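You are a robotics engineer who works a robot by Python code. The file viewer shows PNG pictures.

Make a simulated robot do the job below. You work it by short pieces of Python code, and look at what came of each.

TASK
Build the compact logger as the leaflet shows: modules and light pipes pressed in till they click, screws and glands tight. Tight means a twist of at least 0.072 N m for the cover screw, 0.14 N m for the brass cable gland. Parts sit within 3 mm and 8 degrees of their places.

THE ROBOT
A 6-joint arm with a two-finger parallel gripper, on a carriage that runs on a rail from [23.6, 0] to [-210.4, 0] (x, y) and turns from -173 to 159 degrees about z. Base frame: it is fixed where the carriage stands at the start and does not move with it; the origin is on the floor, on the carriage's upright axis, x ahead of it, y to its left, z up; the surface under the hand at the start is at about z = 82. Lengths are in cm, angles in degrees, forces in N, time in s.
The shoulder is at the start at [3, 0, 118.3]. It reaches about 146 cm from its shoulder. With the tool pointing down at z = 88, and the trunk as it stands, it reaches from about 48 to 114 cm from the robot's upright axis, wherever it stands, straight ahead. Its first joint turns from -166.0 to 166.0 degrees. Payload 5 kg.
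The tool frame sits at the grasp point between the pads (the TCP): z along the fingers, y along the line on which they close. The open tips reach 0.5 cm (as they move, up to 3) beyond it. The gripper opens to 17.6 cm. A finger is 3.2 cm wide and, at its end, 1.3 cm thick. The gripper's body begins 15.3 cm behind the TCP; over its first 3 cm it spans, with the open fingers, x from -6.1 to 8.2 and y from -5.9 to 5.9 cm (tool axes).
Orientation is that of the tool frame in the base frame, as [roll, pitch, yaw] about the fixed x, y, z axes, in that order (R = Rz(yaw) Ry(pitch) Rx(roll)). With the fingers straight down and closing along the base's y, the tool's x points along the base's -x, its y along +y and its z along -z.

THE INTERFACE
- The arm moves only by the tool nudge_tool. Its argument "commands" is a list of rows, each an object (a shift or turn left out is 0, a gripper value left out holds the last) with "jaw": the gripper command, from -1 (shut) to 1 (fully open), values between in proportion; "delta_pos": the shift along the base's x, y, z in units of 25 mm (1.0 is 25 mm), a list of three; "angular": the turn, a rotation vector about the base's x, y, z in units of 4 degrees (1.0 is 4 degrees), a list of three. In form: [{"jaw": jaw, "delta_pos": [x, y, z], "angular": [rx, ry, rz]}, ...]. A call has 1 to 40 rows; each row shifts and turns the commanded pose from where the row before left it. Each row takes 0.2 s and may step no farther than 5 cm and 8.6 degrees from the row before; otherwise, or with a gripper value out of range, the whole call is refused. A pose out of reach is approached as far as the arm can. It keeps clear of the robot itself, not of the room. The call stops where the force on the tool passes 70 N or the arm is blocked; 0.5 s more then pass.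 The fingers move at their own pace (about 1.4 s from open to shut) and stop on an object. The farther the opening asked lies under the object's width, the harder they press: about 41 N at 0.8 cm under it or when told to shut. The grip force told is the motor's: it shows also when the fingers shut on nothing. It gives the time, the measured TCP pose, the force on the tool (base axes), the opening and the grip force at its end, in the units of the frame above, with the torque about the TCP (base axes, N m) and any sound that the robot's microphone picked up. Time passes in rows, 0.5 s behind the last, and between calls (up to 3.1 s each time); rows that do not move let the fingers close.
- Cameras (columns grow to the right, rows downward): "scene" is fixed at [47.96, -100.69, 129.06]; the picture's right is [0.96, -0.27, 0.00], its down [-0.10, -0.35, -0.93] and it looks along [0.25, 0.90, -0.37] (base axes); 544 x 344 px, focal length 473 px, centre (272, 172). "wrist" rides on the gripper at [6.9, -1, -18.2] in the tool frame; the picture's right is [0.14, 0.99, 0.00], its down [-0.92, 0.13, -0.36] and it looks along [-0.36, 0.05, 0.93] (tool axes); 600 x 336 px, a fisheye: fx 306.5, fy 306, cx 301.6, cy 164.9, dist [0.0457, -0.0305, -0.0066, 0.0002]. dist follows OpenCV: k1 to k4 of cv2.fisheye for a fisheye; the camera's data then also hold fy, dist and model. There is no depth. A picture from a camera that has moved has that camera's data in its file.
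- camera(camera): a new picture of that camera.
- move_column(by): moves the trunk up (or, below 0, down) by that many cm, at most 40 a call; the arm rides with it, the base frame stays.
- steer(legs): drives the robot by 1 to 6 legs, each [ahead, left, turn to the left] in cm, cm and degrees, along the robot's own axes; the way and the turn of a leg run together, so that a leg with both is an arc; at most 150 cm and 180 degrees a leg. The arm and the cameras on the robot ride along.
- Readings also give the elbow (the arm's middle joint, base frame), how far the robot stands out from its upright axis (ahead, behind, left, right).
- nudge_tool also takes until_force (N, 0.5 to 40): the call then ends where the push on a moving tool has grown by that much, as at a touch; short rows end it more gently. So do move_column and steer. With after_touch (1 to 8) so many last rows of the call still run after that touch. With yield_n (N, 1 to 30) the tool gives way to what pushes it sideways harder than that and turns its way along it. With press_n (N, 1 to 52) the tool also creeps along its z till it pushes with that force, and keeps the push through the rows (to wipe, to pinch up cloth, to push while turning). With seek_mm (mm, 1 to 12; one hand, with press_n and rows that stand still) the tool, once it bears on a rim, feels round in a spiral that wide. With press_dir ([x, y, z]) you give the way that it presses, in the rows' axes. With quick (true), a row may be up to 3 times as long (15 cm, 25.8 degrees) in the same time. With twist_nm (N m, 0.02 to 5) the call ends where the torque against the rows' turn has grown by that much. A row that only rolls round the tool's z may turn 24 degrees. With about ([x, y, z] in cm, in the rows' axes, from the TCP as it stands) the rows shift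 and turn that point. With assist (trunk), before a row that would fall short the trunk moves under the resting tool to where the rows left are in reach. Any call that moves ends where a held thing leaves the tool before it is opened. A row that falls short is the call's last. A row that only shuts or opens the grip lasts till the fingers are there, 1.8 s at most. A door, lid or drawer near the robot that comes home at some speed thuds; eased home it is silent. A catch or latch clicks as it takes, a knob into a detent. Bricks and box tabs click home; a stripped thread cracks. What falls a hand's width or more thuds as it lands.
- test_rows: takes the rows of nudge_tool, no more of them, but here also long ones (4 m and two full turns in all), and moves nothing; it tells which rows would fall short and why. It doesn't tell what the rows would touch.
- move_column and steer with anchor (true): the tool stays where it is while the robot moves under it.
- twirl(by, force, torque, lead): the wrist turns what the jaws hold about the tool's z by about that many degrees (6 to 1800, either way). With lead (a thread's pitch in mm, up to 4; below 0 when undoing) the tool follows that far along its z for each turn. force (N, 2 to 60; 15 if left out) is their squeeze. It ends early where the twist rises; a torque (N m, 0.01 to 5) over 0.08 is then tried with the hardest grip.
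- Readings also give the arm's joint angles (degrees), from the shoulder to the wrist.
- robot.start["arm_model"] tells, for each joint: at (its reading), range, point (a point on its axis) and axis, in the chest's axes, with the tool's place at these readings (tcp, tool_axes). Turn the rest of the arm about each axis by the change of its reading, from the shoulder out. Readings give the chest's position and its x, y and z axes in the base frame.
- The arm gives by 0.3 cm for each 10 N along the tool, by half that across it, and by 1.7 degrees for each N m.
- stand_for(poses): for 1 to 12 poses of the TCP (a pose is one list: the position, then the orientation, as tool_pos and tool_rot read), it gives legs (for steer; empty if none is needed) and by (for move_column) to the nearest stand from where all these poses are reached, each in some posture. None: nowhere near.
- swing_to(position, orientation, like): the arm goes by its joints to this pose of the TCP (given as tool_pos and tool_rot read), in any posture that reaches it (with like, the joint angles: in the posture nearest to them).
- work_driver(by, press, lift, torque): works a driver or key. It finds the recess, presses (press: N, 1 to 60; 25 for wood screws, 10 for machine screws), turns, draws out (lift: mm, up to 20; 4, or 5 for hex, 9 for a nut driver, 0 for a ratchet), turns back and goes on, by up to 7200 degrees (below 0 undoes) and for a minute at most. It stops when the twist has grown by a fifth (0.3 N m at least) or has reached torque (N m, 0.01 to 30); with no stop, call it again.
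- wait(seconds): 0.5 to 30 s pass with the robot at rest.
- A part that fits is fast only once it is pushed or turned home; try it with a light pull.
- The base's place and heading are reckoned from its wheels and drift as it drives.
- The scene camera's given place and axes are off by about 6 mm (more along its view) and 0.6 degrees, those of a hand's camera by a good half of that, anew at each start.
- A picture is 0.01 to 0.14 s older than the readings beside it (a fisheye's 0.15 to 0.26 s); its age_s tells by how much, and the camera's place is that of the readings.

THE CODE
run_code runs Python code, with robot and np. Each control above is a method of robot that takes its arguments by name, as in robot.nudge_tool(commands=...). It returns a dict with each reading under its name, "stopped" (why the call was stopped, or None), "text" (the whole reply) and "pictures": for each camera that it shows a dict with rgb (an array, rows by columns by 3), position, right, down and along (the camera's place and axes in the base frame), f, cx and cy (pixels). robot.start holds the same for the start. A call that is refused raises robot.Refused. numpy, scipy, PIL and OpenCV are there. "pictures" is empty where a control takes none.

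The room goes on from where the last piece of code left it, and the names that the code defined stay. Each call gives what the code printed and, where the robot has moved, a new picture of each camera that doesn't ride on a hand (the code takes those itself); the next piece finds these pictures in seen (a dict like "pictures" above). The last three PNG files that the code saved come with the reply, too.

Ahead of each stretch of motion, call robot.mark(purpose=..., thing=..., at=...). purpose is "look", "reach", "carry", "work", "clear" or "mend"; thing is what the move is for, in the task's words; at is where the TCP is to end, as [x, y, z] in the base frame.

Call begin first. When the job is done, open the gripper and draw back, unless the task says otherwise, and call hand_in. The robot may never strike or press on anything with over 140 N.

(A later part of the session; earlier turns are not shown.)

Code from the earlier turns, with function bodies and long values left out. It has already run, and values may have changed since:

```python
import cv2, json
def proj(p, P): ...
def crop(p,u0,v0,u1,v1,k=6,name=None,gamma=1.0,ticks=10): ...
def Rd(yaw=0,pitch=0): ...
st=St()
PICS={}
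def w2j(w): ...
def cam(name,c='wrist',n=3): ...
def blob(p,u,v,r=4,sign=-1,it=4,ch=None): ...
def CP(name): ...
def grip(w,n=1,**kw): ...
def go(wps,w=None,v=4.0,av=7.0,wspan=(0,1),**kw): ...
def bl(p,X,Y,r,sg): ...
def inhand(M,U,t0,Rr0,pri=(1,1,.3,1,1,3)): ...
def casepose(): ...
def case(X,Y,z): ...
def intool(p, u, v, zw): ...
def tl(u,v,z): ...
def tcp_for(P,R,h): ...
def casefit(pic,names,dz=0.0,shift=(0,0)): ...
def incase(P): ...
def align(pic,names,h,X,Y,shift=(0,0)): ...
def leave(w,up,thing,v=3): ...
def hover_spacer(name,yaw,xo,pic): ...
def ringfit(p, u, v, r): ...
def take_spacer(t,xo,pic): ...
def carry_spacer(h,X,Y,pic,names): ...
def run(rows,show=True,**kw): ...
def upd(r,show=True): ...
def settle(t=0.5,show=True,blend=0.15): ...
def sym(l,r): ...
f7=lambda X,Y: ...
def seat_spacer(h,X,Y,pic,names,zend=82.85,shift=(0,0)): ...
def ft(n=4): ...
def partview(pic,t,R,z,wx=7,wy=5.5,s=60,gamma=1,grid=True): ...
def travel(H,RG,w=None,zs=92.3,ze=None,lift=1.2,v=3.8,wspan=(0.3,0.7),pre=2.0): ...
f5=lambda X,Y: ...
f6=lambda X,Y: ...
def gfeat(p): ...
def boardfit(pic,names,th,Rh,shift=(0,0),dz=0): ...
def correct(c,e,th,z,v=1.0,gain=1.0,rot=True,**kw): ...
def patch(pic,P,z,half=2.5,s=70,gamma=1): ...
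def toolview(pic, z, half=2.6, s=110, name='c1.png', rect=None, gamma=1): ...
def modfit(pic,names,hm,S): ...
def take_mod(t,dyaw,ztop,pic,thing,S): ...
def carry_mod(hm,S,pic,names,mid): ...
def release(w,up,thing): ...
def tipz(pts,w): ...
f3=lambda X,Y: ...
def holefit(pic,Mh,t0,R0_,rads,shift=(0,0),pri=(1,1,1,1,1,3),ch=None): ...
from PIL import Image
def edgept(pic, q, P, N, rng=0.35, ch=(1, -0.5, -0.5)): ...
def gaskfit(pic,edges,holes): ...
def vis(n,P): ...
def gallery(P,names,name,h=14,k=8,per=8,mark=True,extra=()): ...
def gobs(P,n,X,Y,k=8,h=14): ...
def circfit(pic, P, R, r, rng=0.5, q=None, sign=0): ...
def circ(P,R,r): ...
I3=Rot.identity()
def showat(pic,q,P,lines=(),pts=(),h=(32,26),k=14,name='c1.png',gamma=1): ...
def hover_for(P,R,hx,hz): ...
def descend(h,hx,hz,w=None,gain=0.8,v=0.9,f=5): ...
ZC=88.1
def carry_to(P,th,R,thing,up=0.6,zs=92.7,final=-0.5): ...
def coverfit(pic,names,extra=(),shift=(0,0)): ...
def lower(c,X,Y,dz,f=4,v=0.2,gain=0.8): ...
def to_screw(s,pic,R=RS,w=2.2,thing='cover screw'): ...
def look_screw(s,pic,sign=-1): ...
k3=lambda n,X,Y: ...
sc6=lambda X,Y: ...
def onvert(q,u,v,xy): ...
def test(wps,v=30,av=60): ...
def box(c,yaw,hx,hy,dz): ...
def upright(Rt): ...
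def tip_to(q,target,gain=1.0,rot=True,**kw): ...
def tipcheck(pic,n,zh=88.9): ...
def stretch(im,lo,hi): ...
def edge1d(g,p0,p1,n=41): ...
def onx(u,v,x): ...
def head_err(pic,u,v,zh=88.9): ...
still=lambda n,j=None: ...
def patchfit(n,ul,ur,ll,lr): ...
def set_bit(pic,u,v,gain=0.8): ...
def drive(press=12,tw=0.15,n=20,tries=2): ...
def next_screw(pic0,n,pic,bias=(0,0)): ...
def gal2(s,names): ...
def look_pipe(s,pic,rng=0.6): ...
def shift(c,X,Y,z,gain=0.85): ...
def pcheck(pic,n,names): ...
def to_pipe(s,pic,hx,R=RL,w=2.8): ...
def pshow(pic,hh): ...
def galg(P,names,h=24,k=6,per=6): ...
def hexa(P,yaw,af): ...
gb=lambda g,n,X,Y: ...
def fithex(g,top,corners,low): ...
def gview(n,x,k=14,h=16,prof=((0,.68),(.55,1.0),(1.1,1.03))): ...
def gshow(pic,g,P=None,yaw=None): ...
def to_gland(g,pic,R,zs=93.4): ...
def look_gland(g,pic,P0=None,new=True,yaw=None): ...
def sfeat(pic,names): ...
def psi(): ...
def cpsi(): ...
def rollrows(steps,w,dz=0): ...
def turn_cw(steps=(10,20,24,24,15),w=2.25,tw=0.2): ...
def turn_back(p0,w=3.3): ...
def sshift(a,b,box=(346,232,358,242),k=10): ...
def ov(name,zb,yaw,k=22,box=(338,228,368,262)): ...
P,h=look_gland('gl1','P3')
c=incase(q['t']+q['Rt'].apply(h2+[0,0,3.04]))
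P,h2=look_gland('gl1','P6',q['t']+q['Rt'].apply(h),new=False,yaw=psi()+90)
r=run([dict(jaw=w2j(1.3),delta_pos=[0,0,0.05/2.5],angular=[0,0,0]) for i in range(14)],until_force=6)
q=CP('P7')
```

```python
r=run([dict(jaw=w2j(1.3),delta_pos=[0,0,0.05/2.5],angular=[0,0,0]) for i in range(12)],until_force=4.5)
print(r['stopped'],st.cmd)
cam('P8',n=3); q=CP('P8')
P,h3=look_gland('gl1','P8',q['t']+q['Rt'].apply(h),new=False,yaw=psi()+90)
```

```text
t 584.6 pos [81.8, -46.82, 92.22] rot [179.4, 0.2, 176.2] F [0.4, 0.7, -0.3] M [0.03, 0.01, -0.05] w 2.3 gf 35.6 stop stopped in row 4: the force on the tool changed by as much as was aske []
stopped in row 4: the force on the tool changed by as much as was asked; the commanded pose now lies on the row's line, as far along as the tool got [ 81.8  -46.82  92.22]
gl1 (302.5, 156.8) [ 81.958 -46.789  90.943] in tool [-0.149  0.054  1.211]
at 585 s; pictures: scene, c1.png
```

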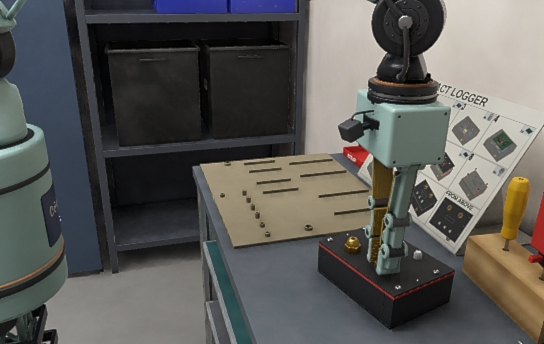

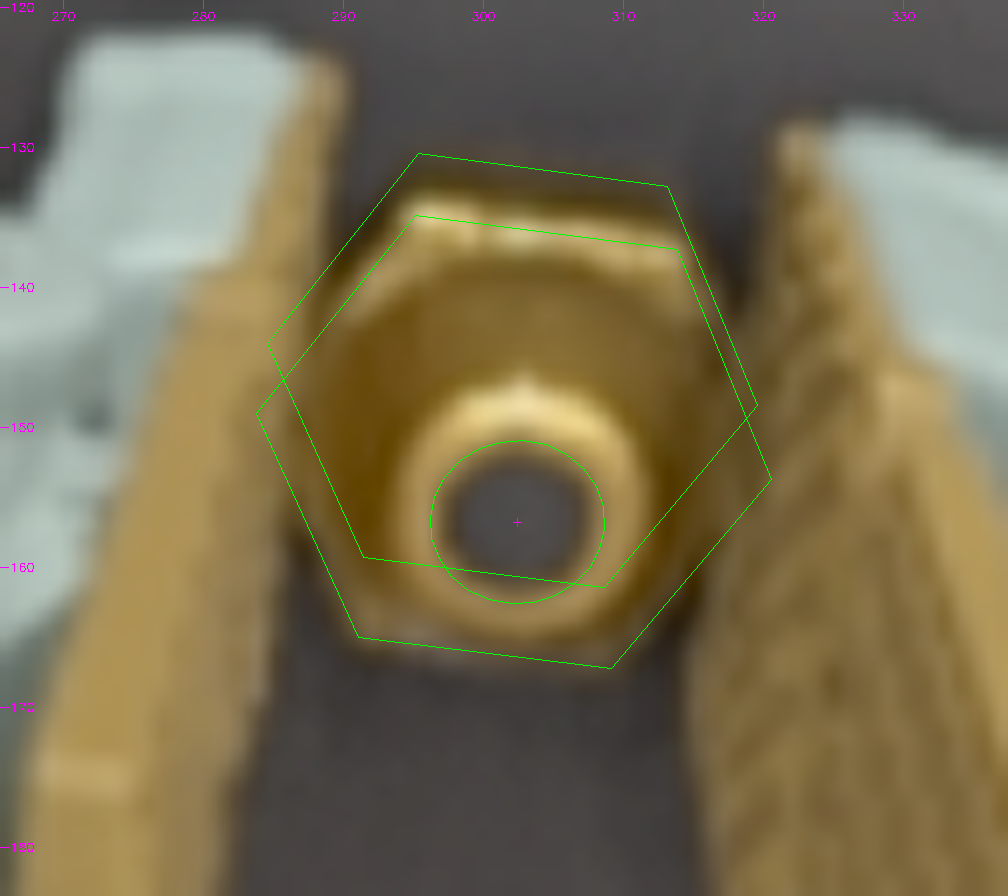

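```python
st.cmd=st.pos.copy(); st.cR=Rd(psi())
AX=np.array([81.97,-46.83,91.58]); d=AX-st.cmd
robot.mark(purpose='work',thing='brass cable gland',at=AX.tolist())
rows=[dict(jaw=w2j(3.3),delta_pos=[0,0,0],angular=[0,0,0])]+rollrows([8,8,20,24,20,88-cpsi()-80],3.3)
rows[1]['delta_pos']=(d/5).tolist(); rows[2]['delta_pos']=(d/5).tolist()
run(rows); cam('Q0'); cam('Q0s','scene',5)
look_gland('gl1','Q0',np.array([82,-46.8,90.9]),new=False,yaw=0)
for i in range(9):
    r=turn_cw(steps=(10,20,24,24,14),w=1.7)
    if r['stopped']: break
    turn_back(88)
cam('Q1'); cam('Q1s','scene',5)
a=crop(PICS['Q0s'],362,240,402,285,k=16,gamma=.7); b=crop(PICS['Q1s'],362,240,402,285,k=16,gamma=.7)
Image.fromarray(np.hstack([a,b])).save('a.png')
ims=[crop(PICS[n],272,122,332,182,k=10) for n in ['Q0','Q1']]
Image.fromarray(np.hstack(ims)).save('b.png')
```

```text
t 586.8 pos [82.12, -46.97, 91.45] rot [179.2, 0.1, -92.3] F [-0.2, -0.4, 0.0] M [0.03, 0.0, -0.01] w 3.32 gf 0.0 stop  []
gl1 (304.9, 161.1) [ 82.03  -46.666  90.9  ] in tool [-0.167  0.216  0.51 ]
t 589.0 pos [81.84, -46.88, 91.4] rot [179.4, -0.3, 175.7] F [-7.6, 2.8, 0.2] M [-0.03, 0.17, 0.02] w 2.69 gf 33.5 stop  []
t 593.8 pos [81.84, -46.74, 91.48] rot [179.4, -0.6, 175.5] F [-9.2, 2.3, 0.3] M [0.03, 0.14, 0.05] w 2.36 gf 24.0 stop  []
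t 598.7 pos [81.86, -46.83, 91.42] rot [179.3, -0.1, 175.6] F [-4.8, 5.0, 1.0] M [-0.02, 0.15, 0.04] w 2.68 gf 33.0 stop  []
t 603.1 pos [81.86, -46.8, 91.28] rot [179.0, -0.3, 176.0] F [-8.1, 4.0, -0.1] M [0.07, 0.29, 0.03] w 2.35 gf 24.2 stop  []
t 608.1 pos [81.94, -46.89, 91.48] rot [179.4, 0.1, 175.7] F [-6.5, 3.4, 2.8] M [-0.03, 0.12, -0.03] w 2.67 gf 32.7 stop  []
t 612.7 pos [81.89, -46.82, 91.44] rot [179.3, -0.3, 175.9] F [-8.2, 5.2, 0.8] M [0.08, 0.17, 0.01] w 2.3 gf 24.1 stop  []
t 617.6 pos [81.83, -46.9, 91.53] rot [179.4, 0.2, 175.6] F [-3.0, 3.8, -0.2] M [0.07, 0.09, -0.02] w 2.68 gf 32.7 stop  []
t 622.1 pos [81.92, -46.82, 91.44] rot [179.4, -0.3, 175.3] F [-6.3, 1.5, -0.3] M [0.0, 0.18, 0.04] w 2.34 gf 24.2 stop  []
t 626.8 pos [81.74, -46.85, 91.42] rot [179.6, -0.3, 175.7] F [-10.4, 2.8, -1.1] M [0.07, 0.27, 0.02] w 2.7 gf 33.1 stop  []
at 629 s; pictures: scene, c1.png, a.png, b.png
```

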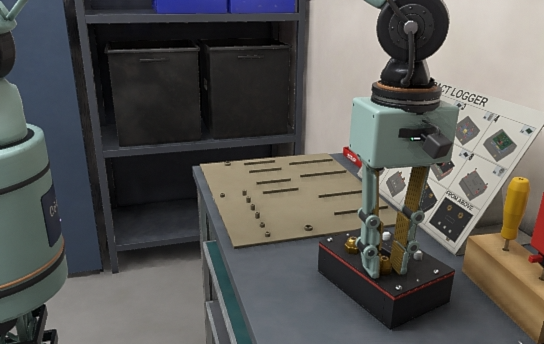

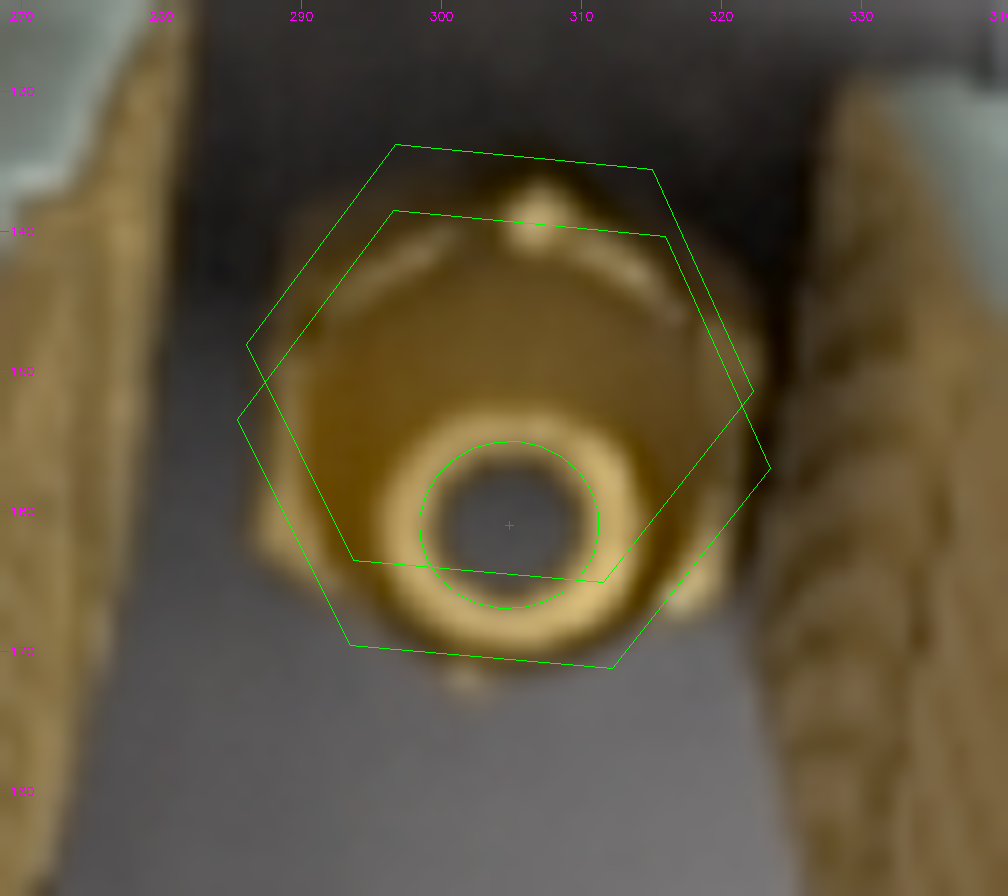

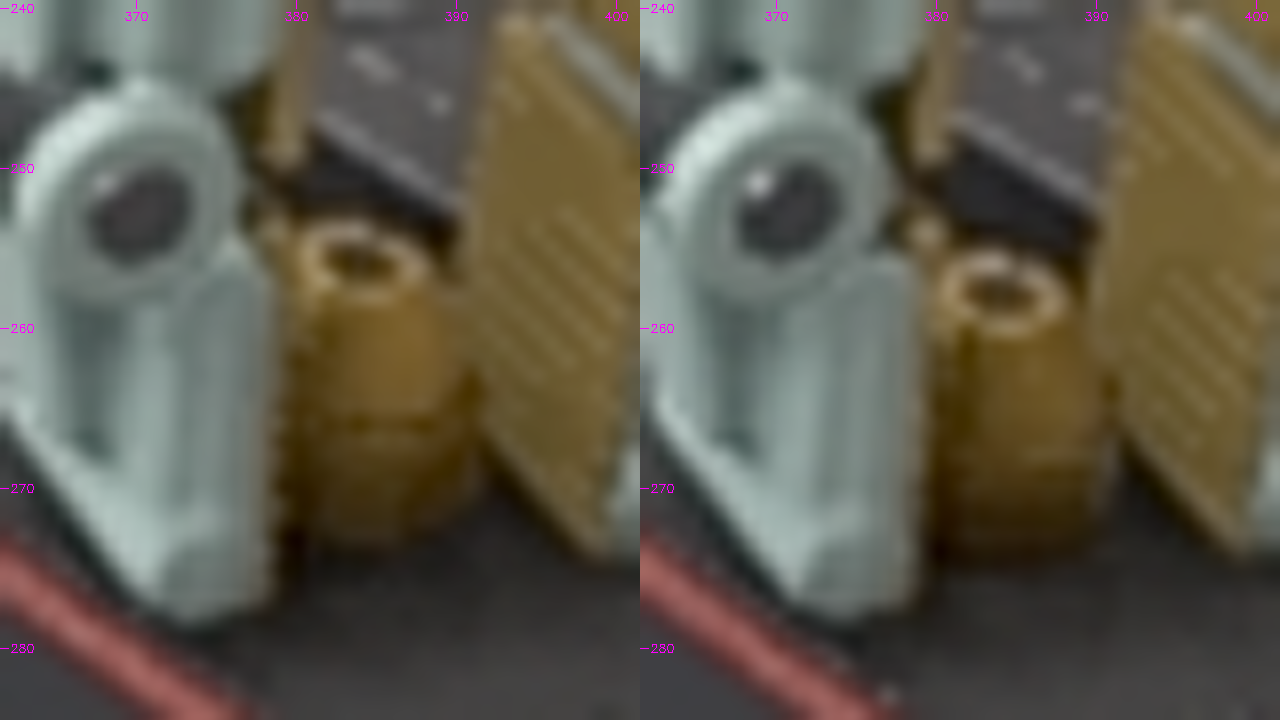

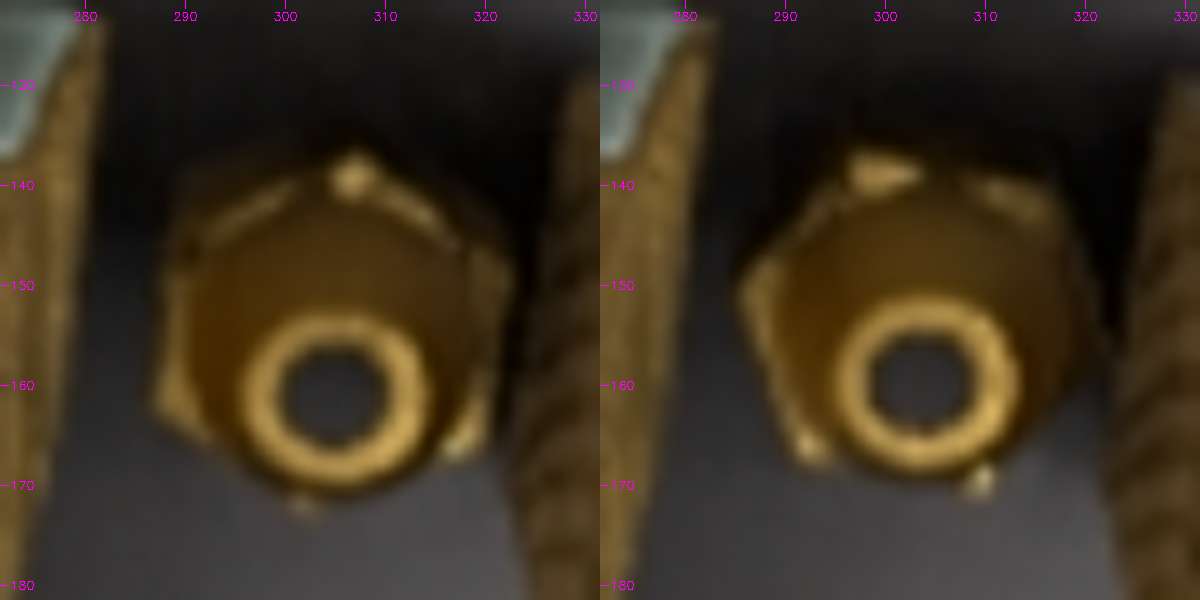

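```python
q=CP('Q1s')
def topz(name,X,off):
    u,v=proj(q,case(X,3.6,90.45))+off
    u,v=blob(PICS[name],u,v,3.0,-1,it=8)
    a=proj(q,case(X,3.6,90.38))+off; b=proj(q,case(X,3.6,91.38))+off
    return round(u,2),round(v,2),round(90.38+(v-a[1])/(b[1]-a[1]),3)
print('first',topz('P1s',3.6,np.array([-0.11,-0.41])))
print('second',topz('Q1s',-3.6,np.array([-0.35,-0.58])))
print(sshift('Q0s','Q1s',(380,252,390,260)))
print(proj(q,case(-3.6,3.6,90.38))+[-.35,-.58],proj(q,case(-3.6,3.6,91.38))+[-.35,-.58],proj(q,case(3.6,3.6,90.38))+[-.11,-.41])
a=crop(PICS['P1s'],343,230,363,246,k=30,ticks=2); b=crop(PICS['Q1s'],374,250,394,266,k=30,ticks=2)
Image.fromarray(np.hstack([a,b])).save('a.png')
```

```text
first (357.42, 236.38, np.float64(90.717))
second (385.41, 253.09, np.float64(91.311))
(0.0, 1.9, 0.882)
[383.701 258.384] [384.344 252.692] [352.761 238.192]
at 629 s; pictures: a.png
```

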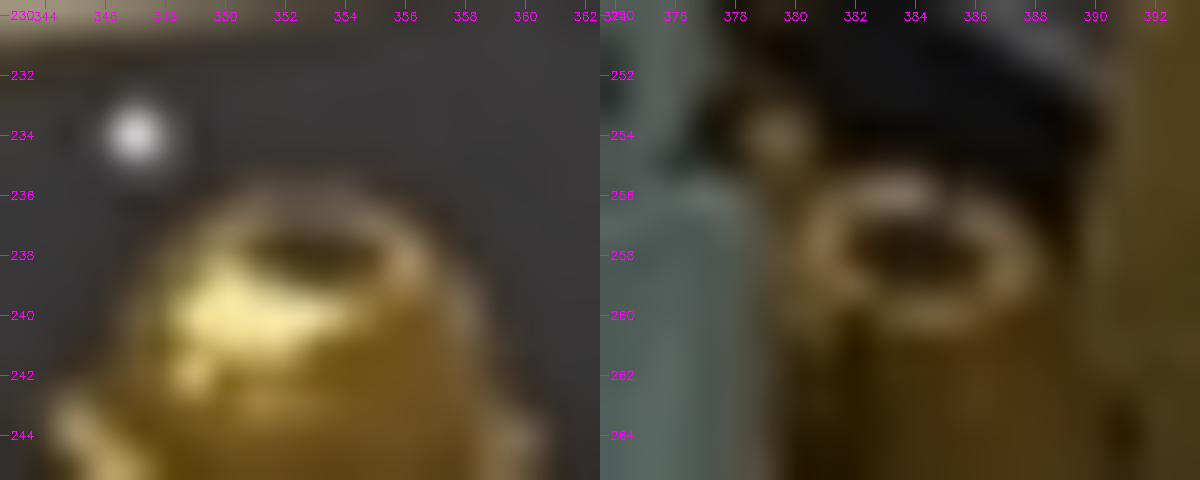

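```python
AX=np.array([81.88,-46.77,91.56]); d=AX-st.cmd
rows=[dict(jaw=w2j(1.7),delta_pos=(d/2.5).tolist(),angular=[0,0,0]),dict(jaw=w2j(1.7),delta_pos=[0,0,0],angular=[0,0,0])]+rollrows([-6,-12,-12,-12,-12,-12,-10,-10,-6],1.7)
rows=rows[1:]; rows[1]['delta_pos']=(d/2.5).tolist()
r=run(rows,twist_nm=0.2)
if r['stopped']: st.cmd=AX.copy(); st.cR=Rd(psi())
else:
    turn_back(88)
    r=turn_cw(steps=[4]+[5.5]*16,w=1.7)
print(psi())
cam('Q2')
crop(PICS['Q2'],272,122,332,182,k=10,name='b.png')
```

```text
t 632.1 pos [81.66, -46.82, 91.52] rot [179.6, -0.4, 175.5] F [-5.4, -0.3, -0.2] M [-0.02, 0.14, 0.01] w 2.38 gf 24.6 stop  []
t 639.0 pos [81.99, -46.85, 91.44] rot [179.6, -0.1, 175.8] F [-2.7, 1.3, 0.5] M [0.01, 0.06, 0.18] w 2.66 gf 32.8 stop  []
-4.2000000000000455
at 639 s; pictures: scene, b.png
```

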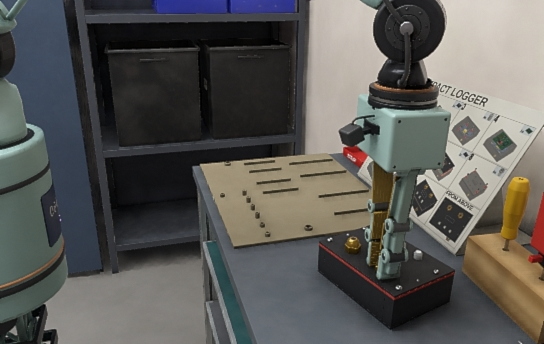

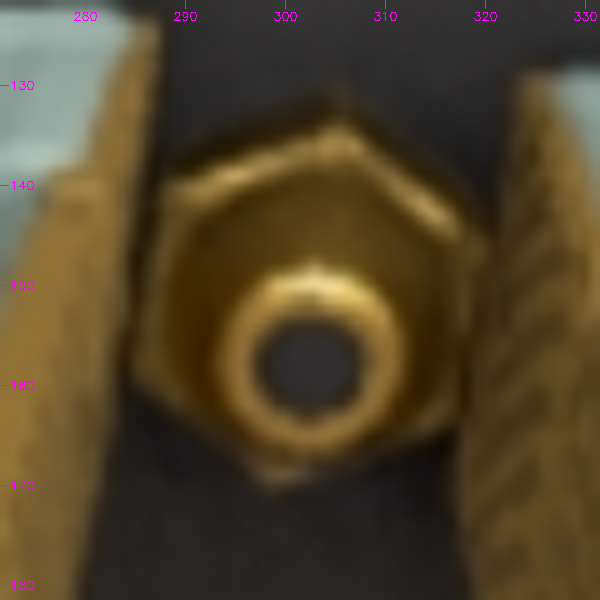

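```python
cmd=st.cmd.copy()
r=run(rollrows([-.75]*4,1.7),twist_nm=0.15)
print(r['stopped'],psi())
cam('Q3')
Image.fromarray(np.hstack([crop(PICS[n],272,122,332,182,k=10) for n in ['Q2','Q3']])).save('b.png')
Image.fromarray(PICS['Q3']['rgb']).resize((1200,672)).save('a.png')
```

```text
t 639.9 pos [81.97, -46.84, 91.44] rot [179.7, 0.4, 173.2] F [-2.5, 1.0, 2.8] M [-0.03, 0.08, 0.18] w 2.66 gf 32.9 stop  []
None -6.7999999999999545
at 640 s; pictures: scene, b.png, a.png
```

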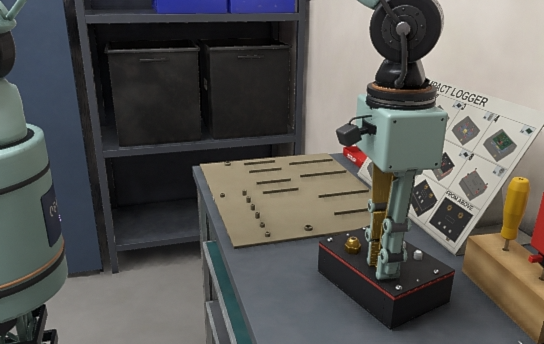

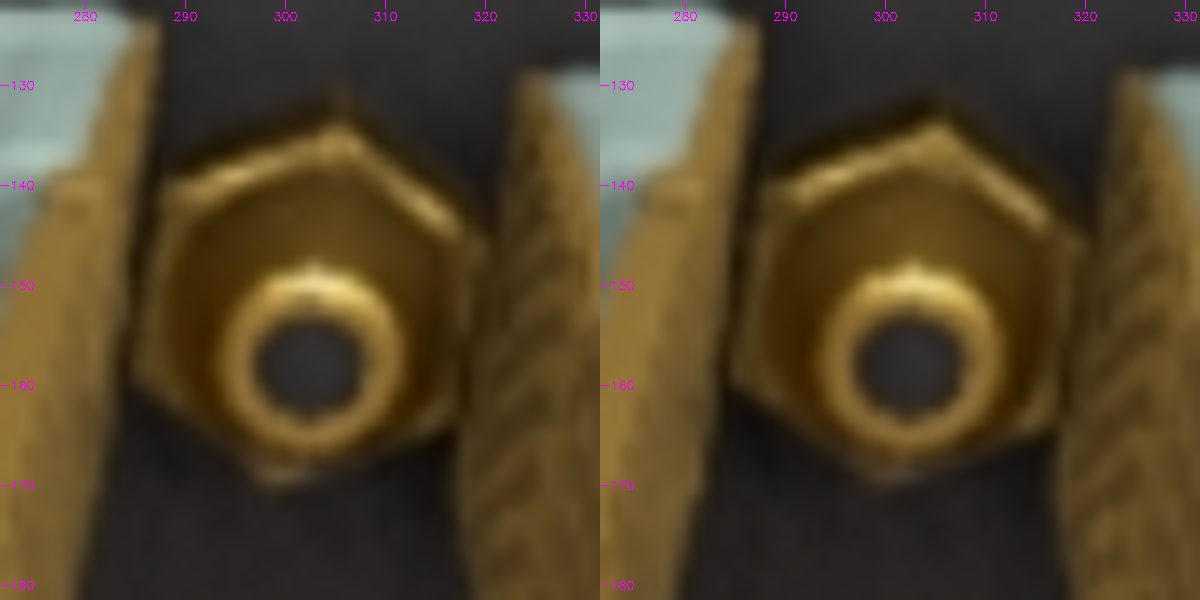

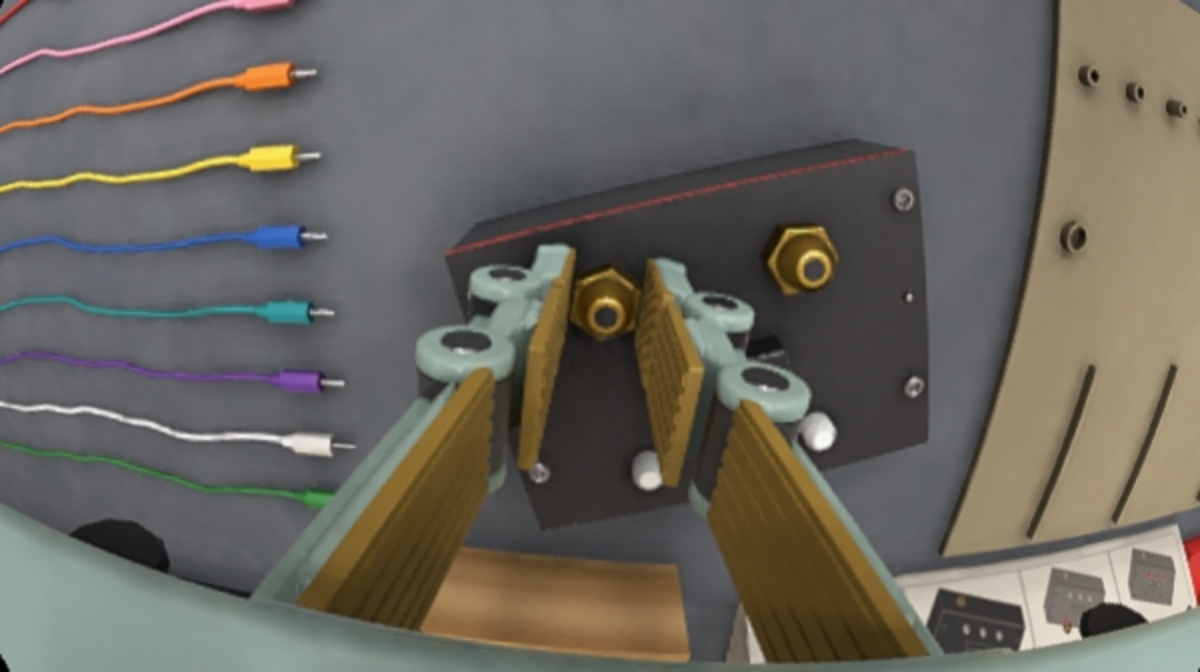

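```python
turn_back(cpsi()+31,w=3.2)
grip(1.7)
r=run(rollrows([-1.5]*8,1.7),twist_nm=0.3)
print(r['stopped'],psi())
cam('Q4')
Image.fromarray(np.hstack([crop(PICS[n],272,122,332,182,k=10) for n in ['Q3','Q4']])).save('b.png')
```

```text
t 642.8 pos [81.99, -46.84, 91.33] rot [179.6, 0.2, -156.6] F [-0.2, 0.3, -0.5] M [0.03, 0.01, 0.0] w 2.37 gf 23.8 stop  ['mean force: [0.16, 0.15, 0.13]']
t 645.6 pos [81.96, -46.86, 91.33] rot [179.5, 0.2, -167.7] F [-2.1, 3.6, 0.8] M [0.0, 0.0, 0.22] w 2.37 gf 23.9 stop  []
None 12.300000000000011
at 646 s; pictures: scene, b.png
```

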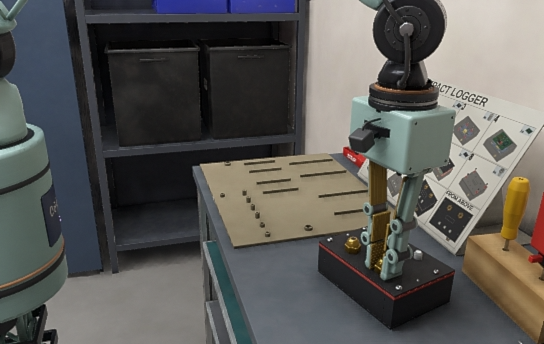

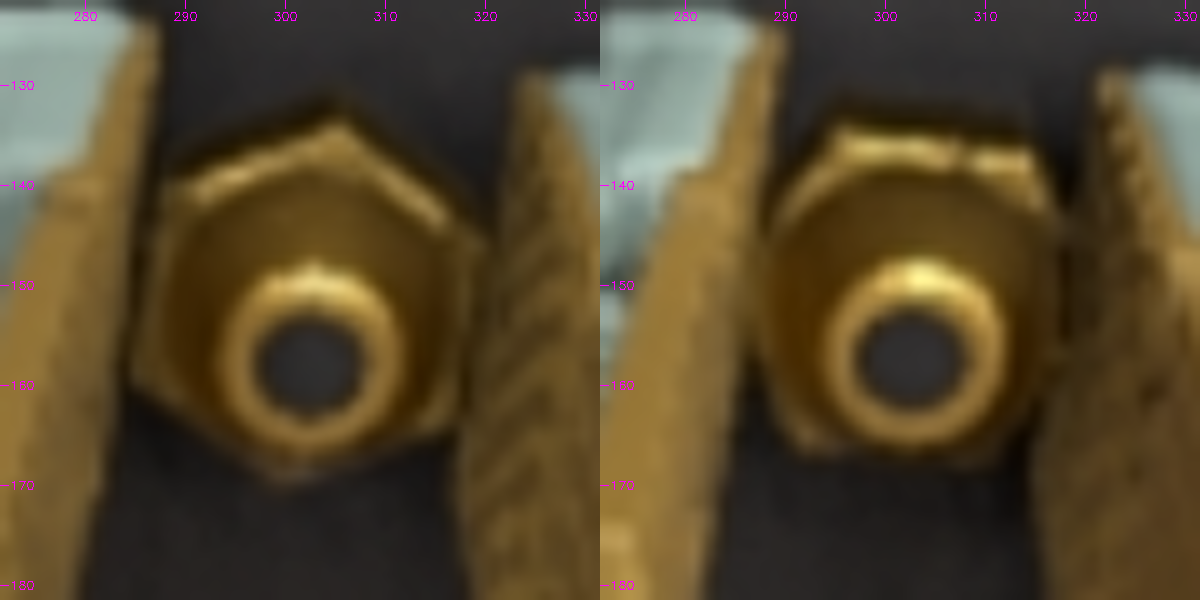

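```python
r=run(rollrows([-1.0]*12,1.7),twist_nm=0.15)
print(r['stopped'],psi())
cam('Q5')
Image.fromarray(np.hstack([crop(PICS[n],272,122,332,182,k=10) for n in ['Q4','Q5']])).save('b.png')
```

```text
t 646.4 pos [81.99, -46.85, 91.33] rot [179.4, 0.2, -168.4] F [-0.3, 0.1, 0.3] M [0.0, 0.02, 0.0] w 2.37 gf 23.7 stop stopped in row 3: the torque grew by the amount asked; the commanded p []
stopped in row 3: the torque grew by the amount asked; the commanded pose is now the measured one 11.599999999999994
at 646 s; pictures: scene, b.png
```

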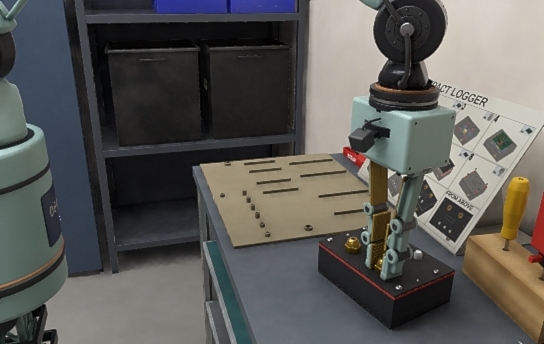

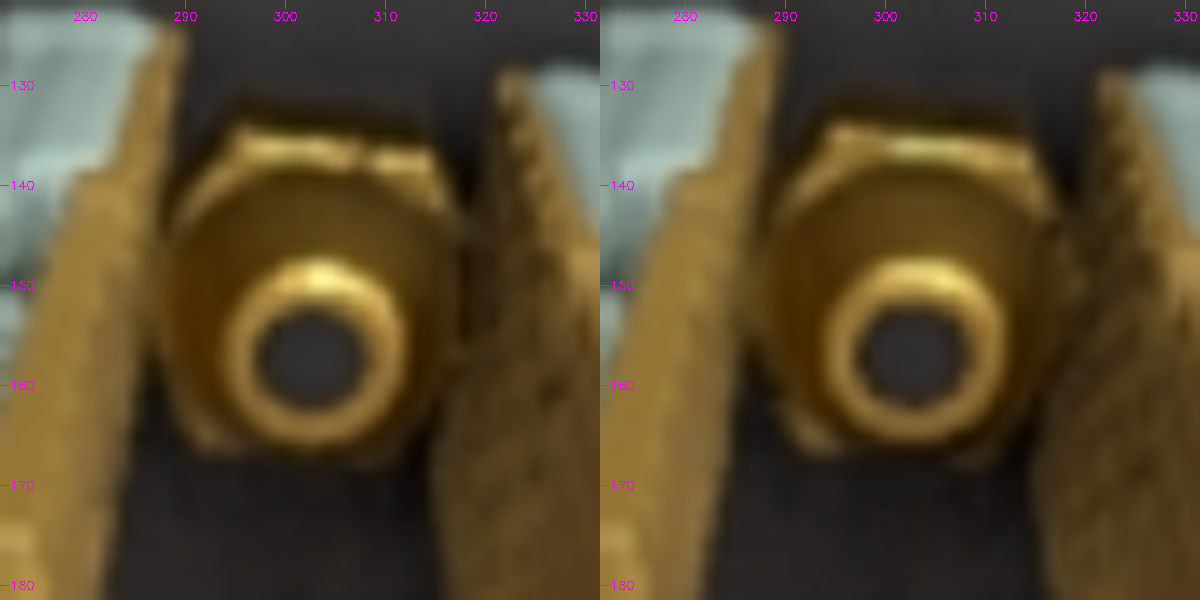

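```python
st.cmd=st.pos.copy(); st.cR=Rd(psi())
G=np.array([78.5,-44.0,104.0])
robot.mark(purpose='clear',thing='brass cable gland',at=G.tolist())
grip(3.3,show=False)
go([(st.cmd+[0,0,4.0],st.cR),(G,st.cR)],w=9,v=2.6,wspan=(0.45,1)); settle()
cam('Z1',n=5); cam('Z1s','scene',7)
Image.fromarray(PICS['Z1']['rgb']).resize((1500,840),Image.BICUBIC).save('a.png')
crop(PICS['Z1s'],305,215,465,335,k=8,gamma=.7,name='b.png')
Image.fromarray(PICS['Z1s']['rgb']).resize((1360,860),Image.BICUBIC).save('c.png')
```

```text
t 649.0 pos [78.57, -44.12, 104.07] rot [179.3, 0.3, -168.4] F [-0.3, 0.4, -0.5] M [0.03, 0.1, 0.05] w 8.98 gf 0.0 stop  []
t 649.5 pos [78.57, -44.13, 104.06] rot [179.2, 0.3, -168.5] F [-0.1, 0.0, -0.3] M [-0.01, -0.02, -0.02] w 8.98 gf 0.0 stop  ['mean force: [-0.32, -0.6, -0.46]']
at 649 s; pictures: scene, a.png, b.png, c.png
```

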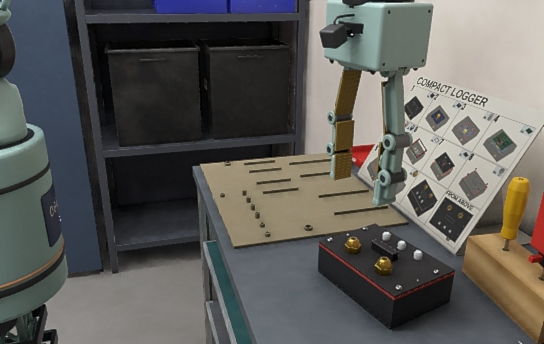

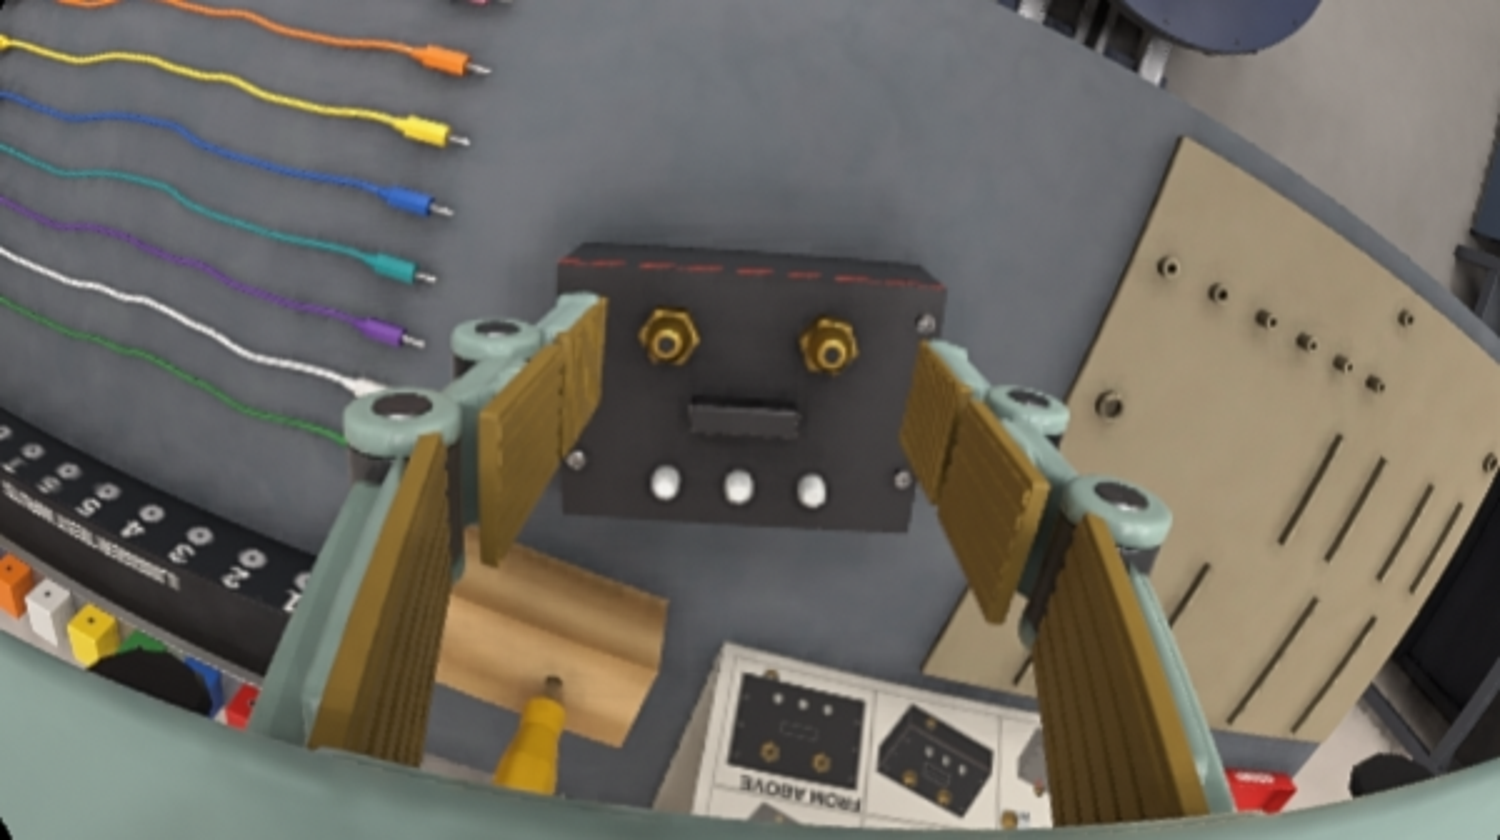

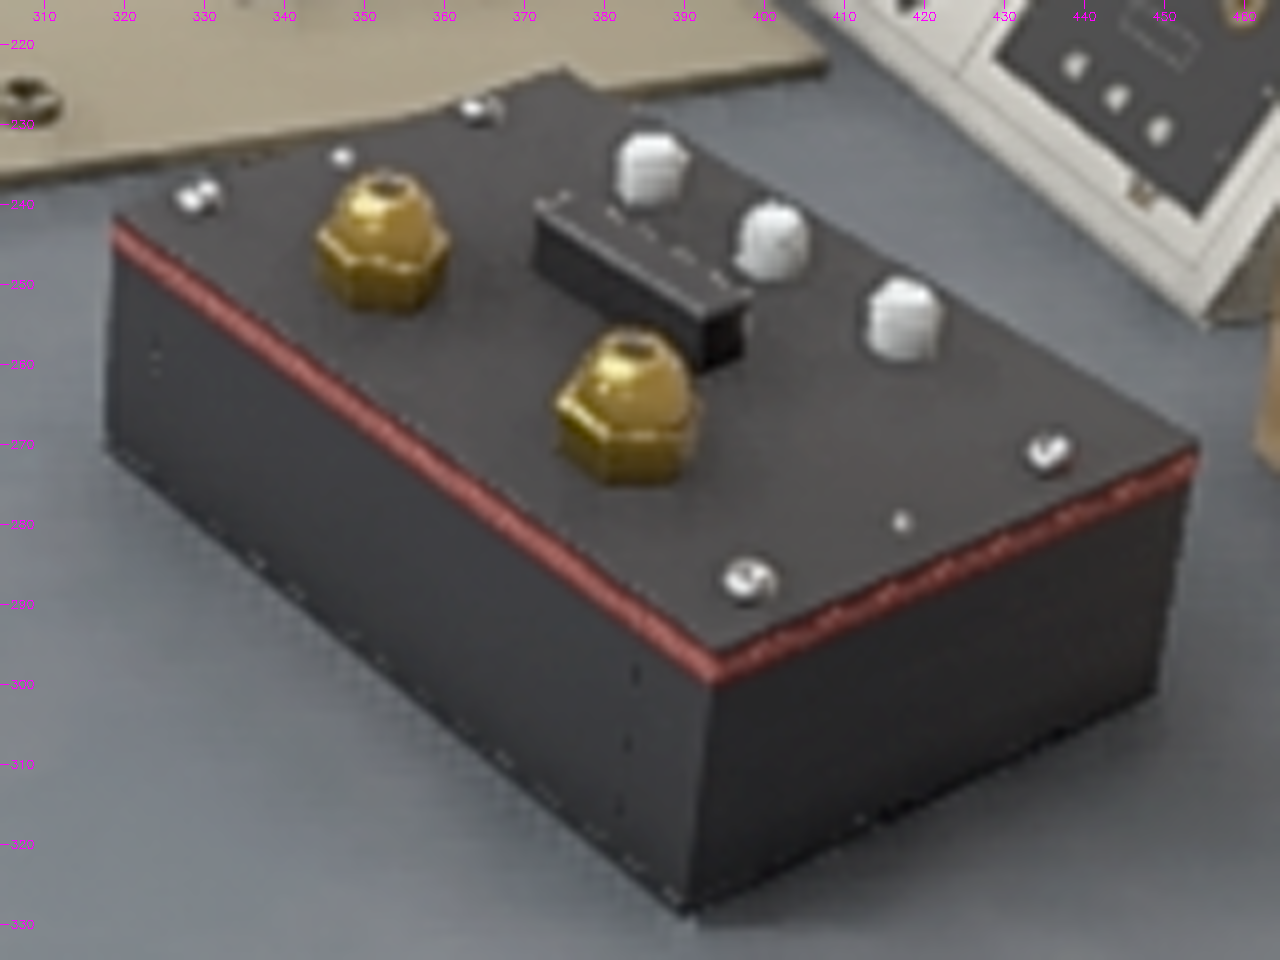

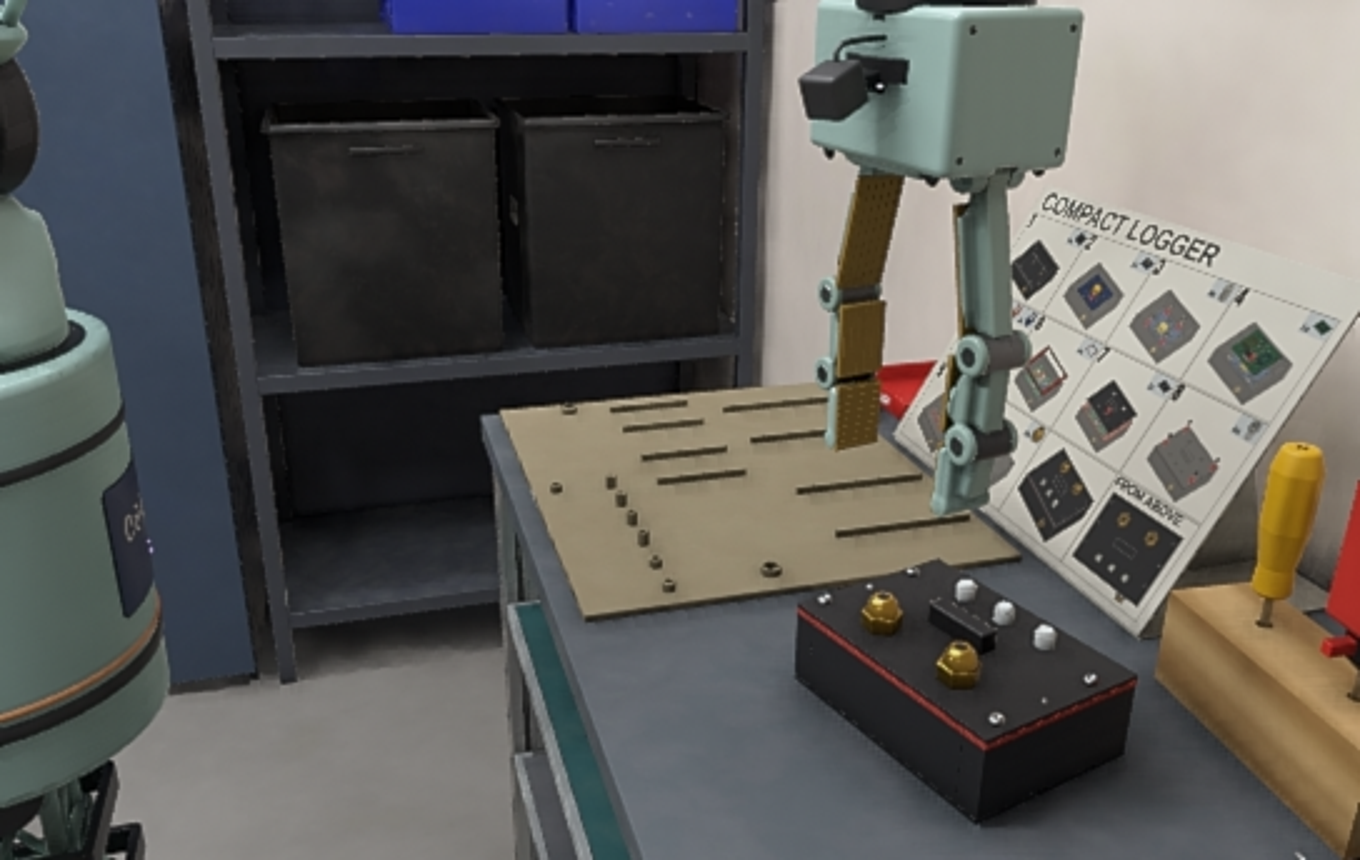

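```python
q=CP('Z1s')
def ov2(name,X,zb,yaw,off,box,k=18):
    im=crop(PICS[name],*box,k=k,gamma=0.6).copy(); c=case(X,3.6,zb)
    for H in (hexa(c,yaw,2.3),hexa(c+[0,0,1.16],yaw,2.3),circ(c+[0,0,2.28],I3,.42)):
        uv=(proj(q,np.array(H))+off-[box[0],box[1]]+.5)*k
        cv2.polylines(im,[uv.round().astype(np.int32)],True,(0,255,0),1)
    return im
Image.fromarray(np.hstack([ov2('Z1s',3.6,ZC,97,np.array([-.11,-.41]),(338,228,368,262)),ov2('Z1s',-3.6,ZC,104,np.array([-.35,-.58]),(369,248,399,282))])).save('a.png')
# wrist pictures that see the far wall
far=case(0,-6.5,84.5); out=[]
for k,p in PICS.items():
    if p['rgb'].shape[1]==600:
        cpos=np.array(p['position']); ci=incase(cpos)
        if ci[1]<-9 and abs(ci[0])<25:
            u,v=proj(CP(k),far)
            if 20<u<580 and 20<v<300: out.append((k,ci.round(0).tolist(),round(u),round(v)))
print(out)
print([k for k in PICS][:25])
```

```text
[('G3', [1.0, -10.0, 110.0], 309, 92), ('G4', [1.0, -10.0, 108.0], 310, 94), ('G5', [1.0, -10.0, 107.0], 308, 97), ('H1', [19.0, -12.0, 106.0], 230, 263), ('H2', [19.0, -12.0, 103.0], 217, 281), ('H3', [19.0, -12.0, 104.0], 220, 278), ('R1', [-25.0, -13.0, 127.0], 383, 195), ('R2', [-25.0, -13.0, 118.0], 390, 230), ('R3', [-25.0, -13.0, 118.0], 389, 230), ('T10', [-25.0, -13.0, 124.0], 381, 212), ('T11', [-24.0, -13.0, 117.0], 394, 240)]
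['W0', 'L1', 'L2', 'C1', 'M1', 'B1', 'B1s', 'B0', 'S0', 'B2', 'B2s', 'B3', 'B4', 'B5', 'B6', 'B7s', 'B7', 'A1', 'S1', 'A1b', 'A2', 'S2', 'A3', 'A4', 'A5']
at 649 s; pictures: a.png
```

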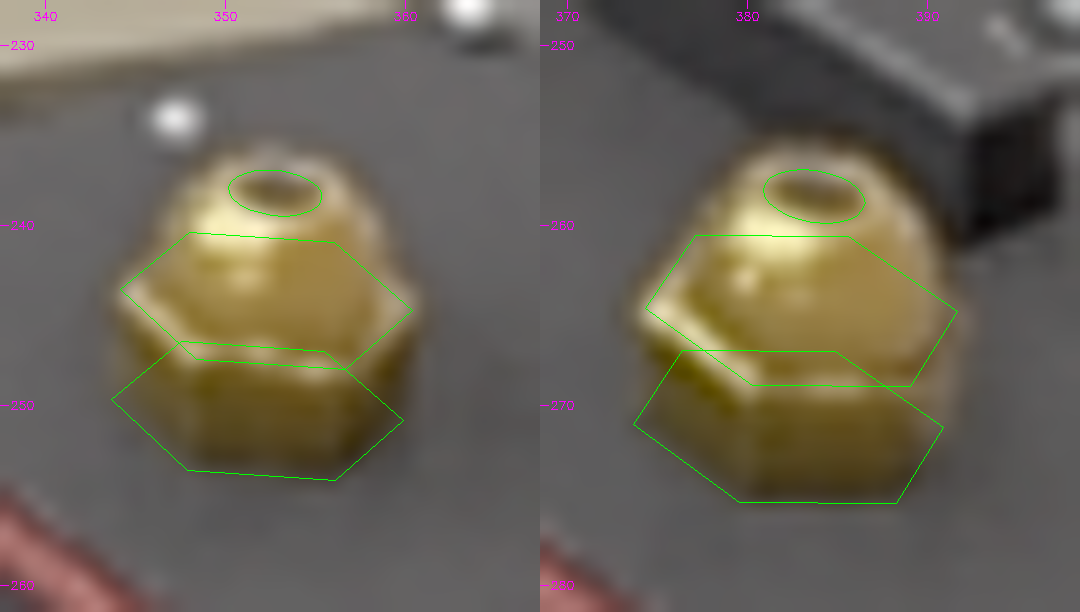

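```python
ims=[]
for k,u,v in [('G3',309,92),('H3',220,265),('T11',394,240)]:
    v0=min(max(v-55,0),336-110); ims.append(crop(PICS[k],u-55,v0,u+55,v0+110,k=5,gamma=.7,ticks=0))
Image.fromarray(np.hstack(ims)).save('a.png')
Image.fromarray(PICS['L2']['rgb']).resize((1800,1008),Image.BICUBIC).save('b.png')
```

```text
at 649 s; pictures: a.png, b.png
```

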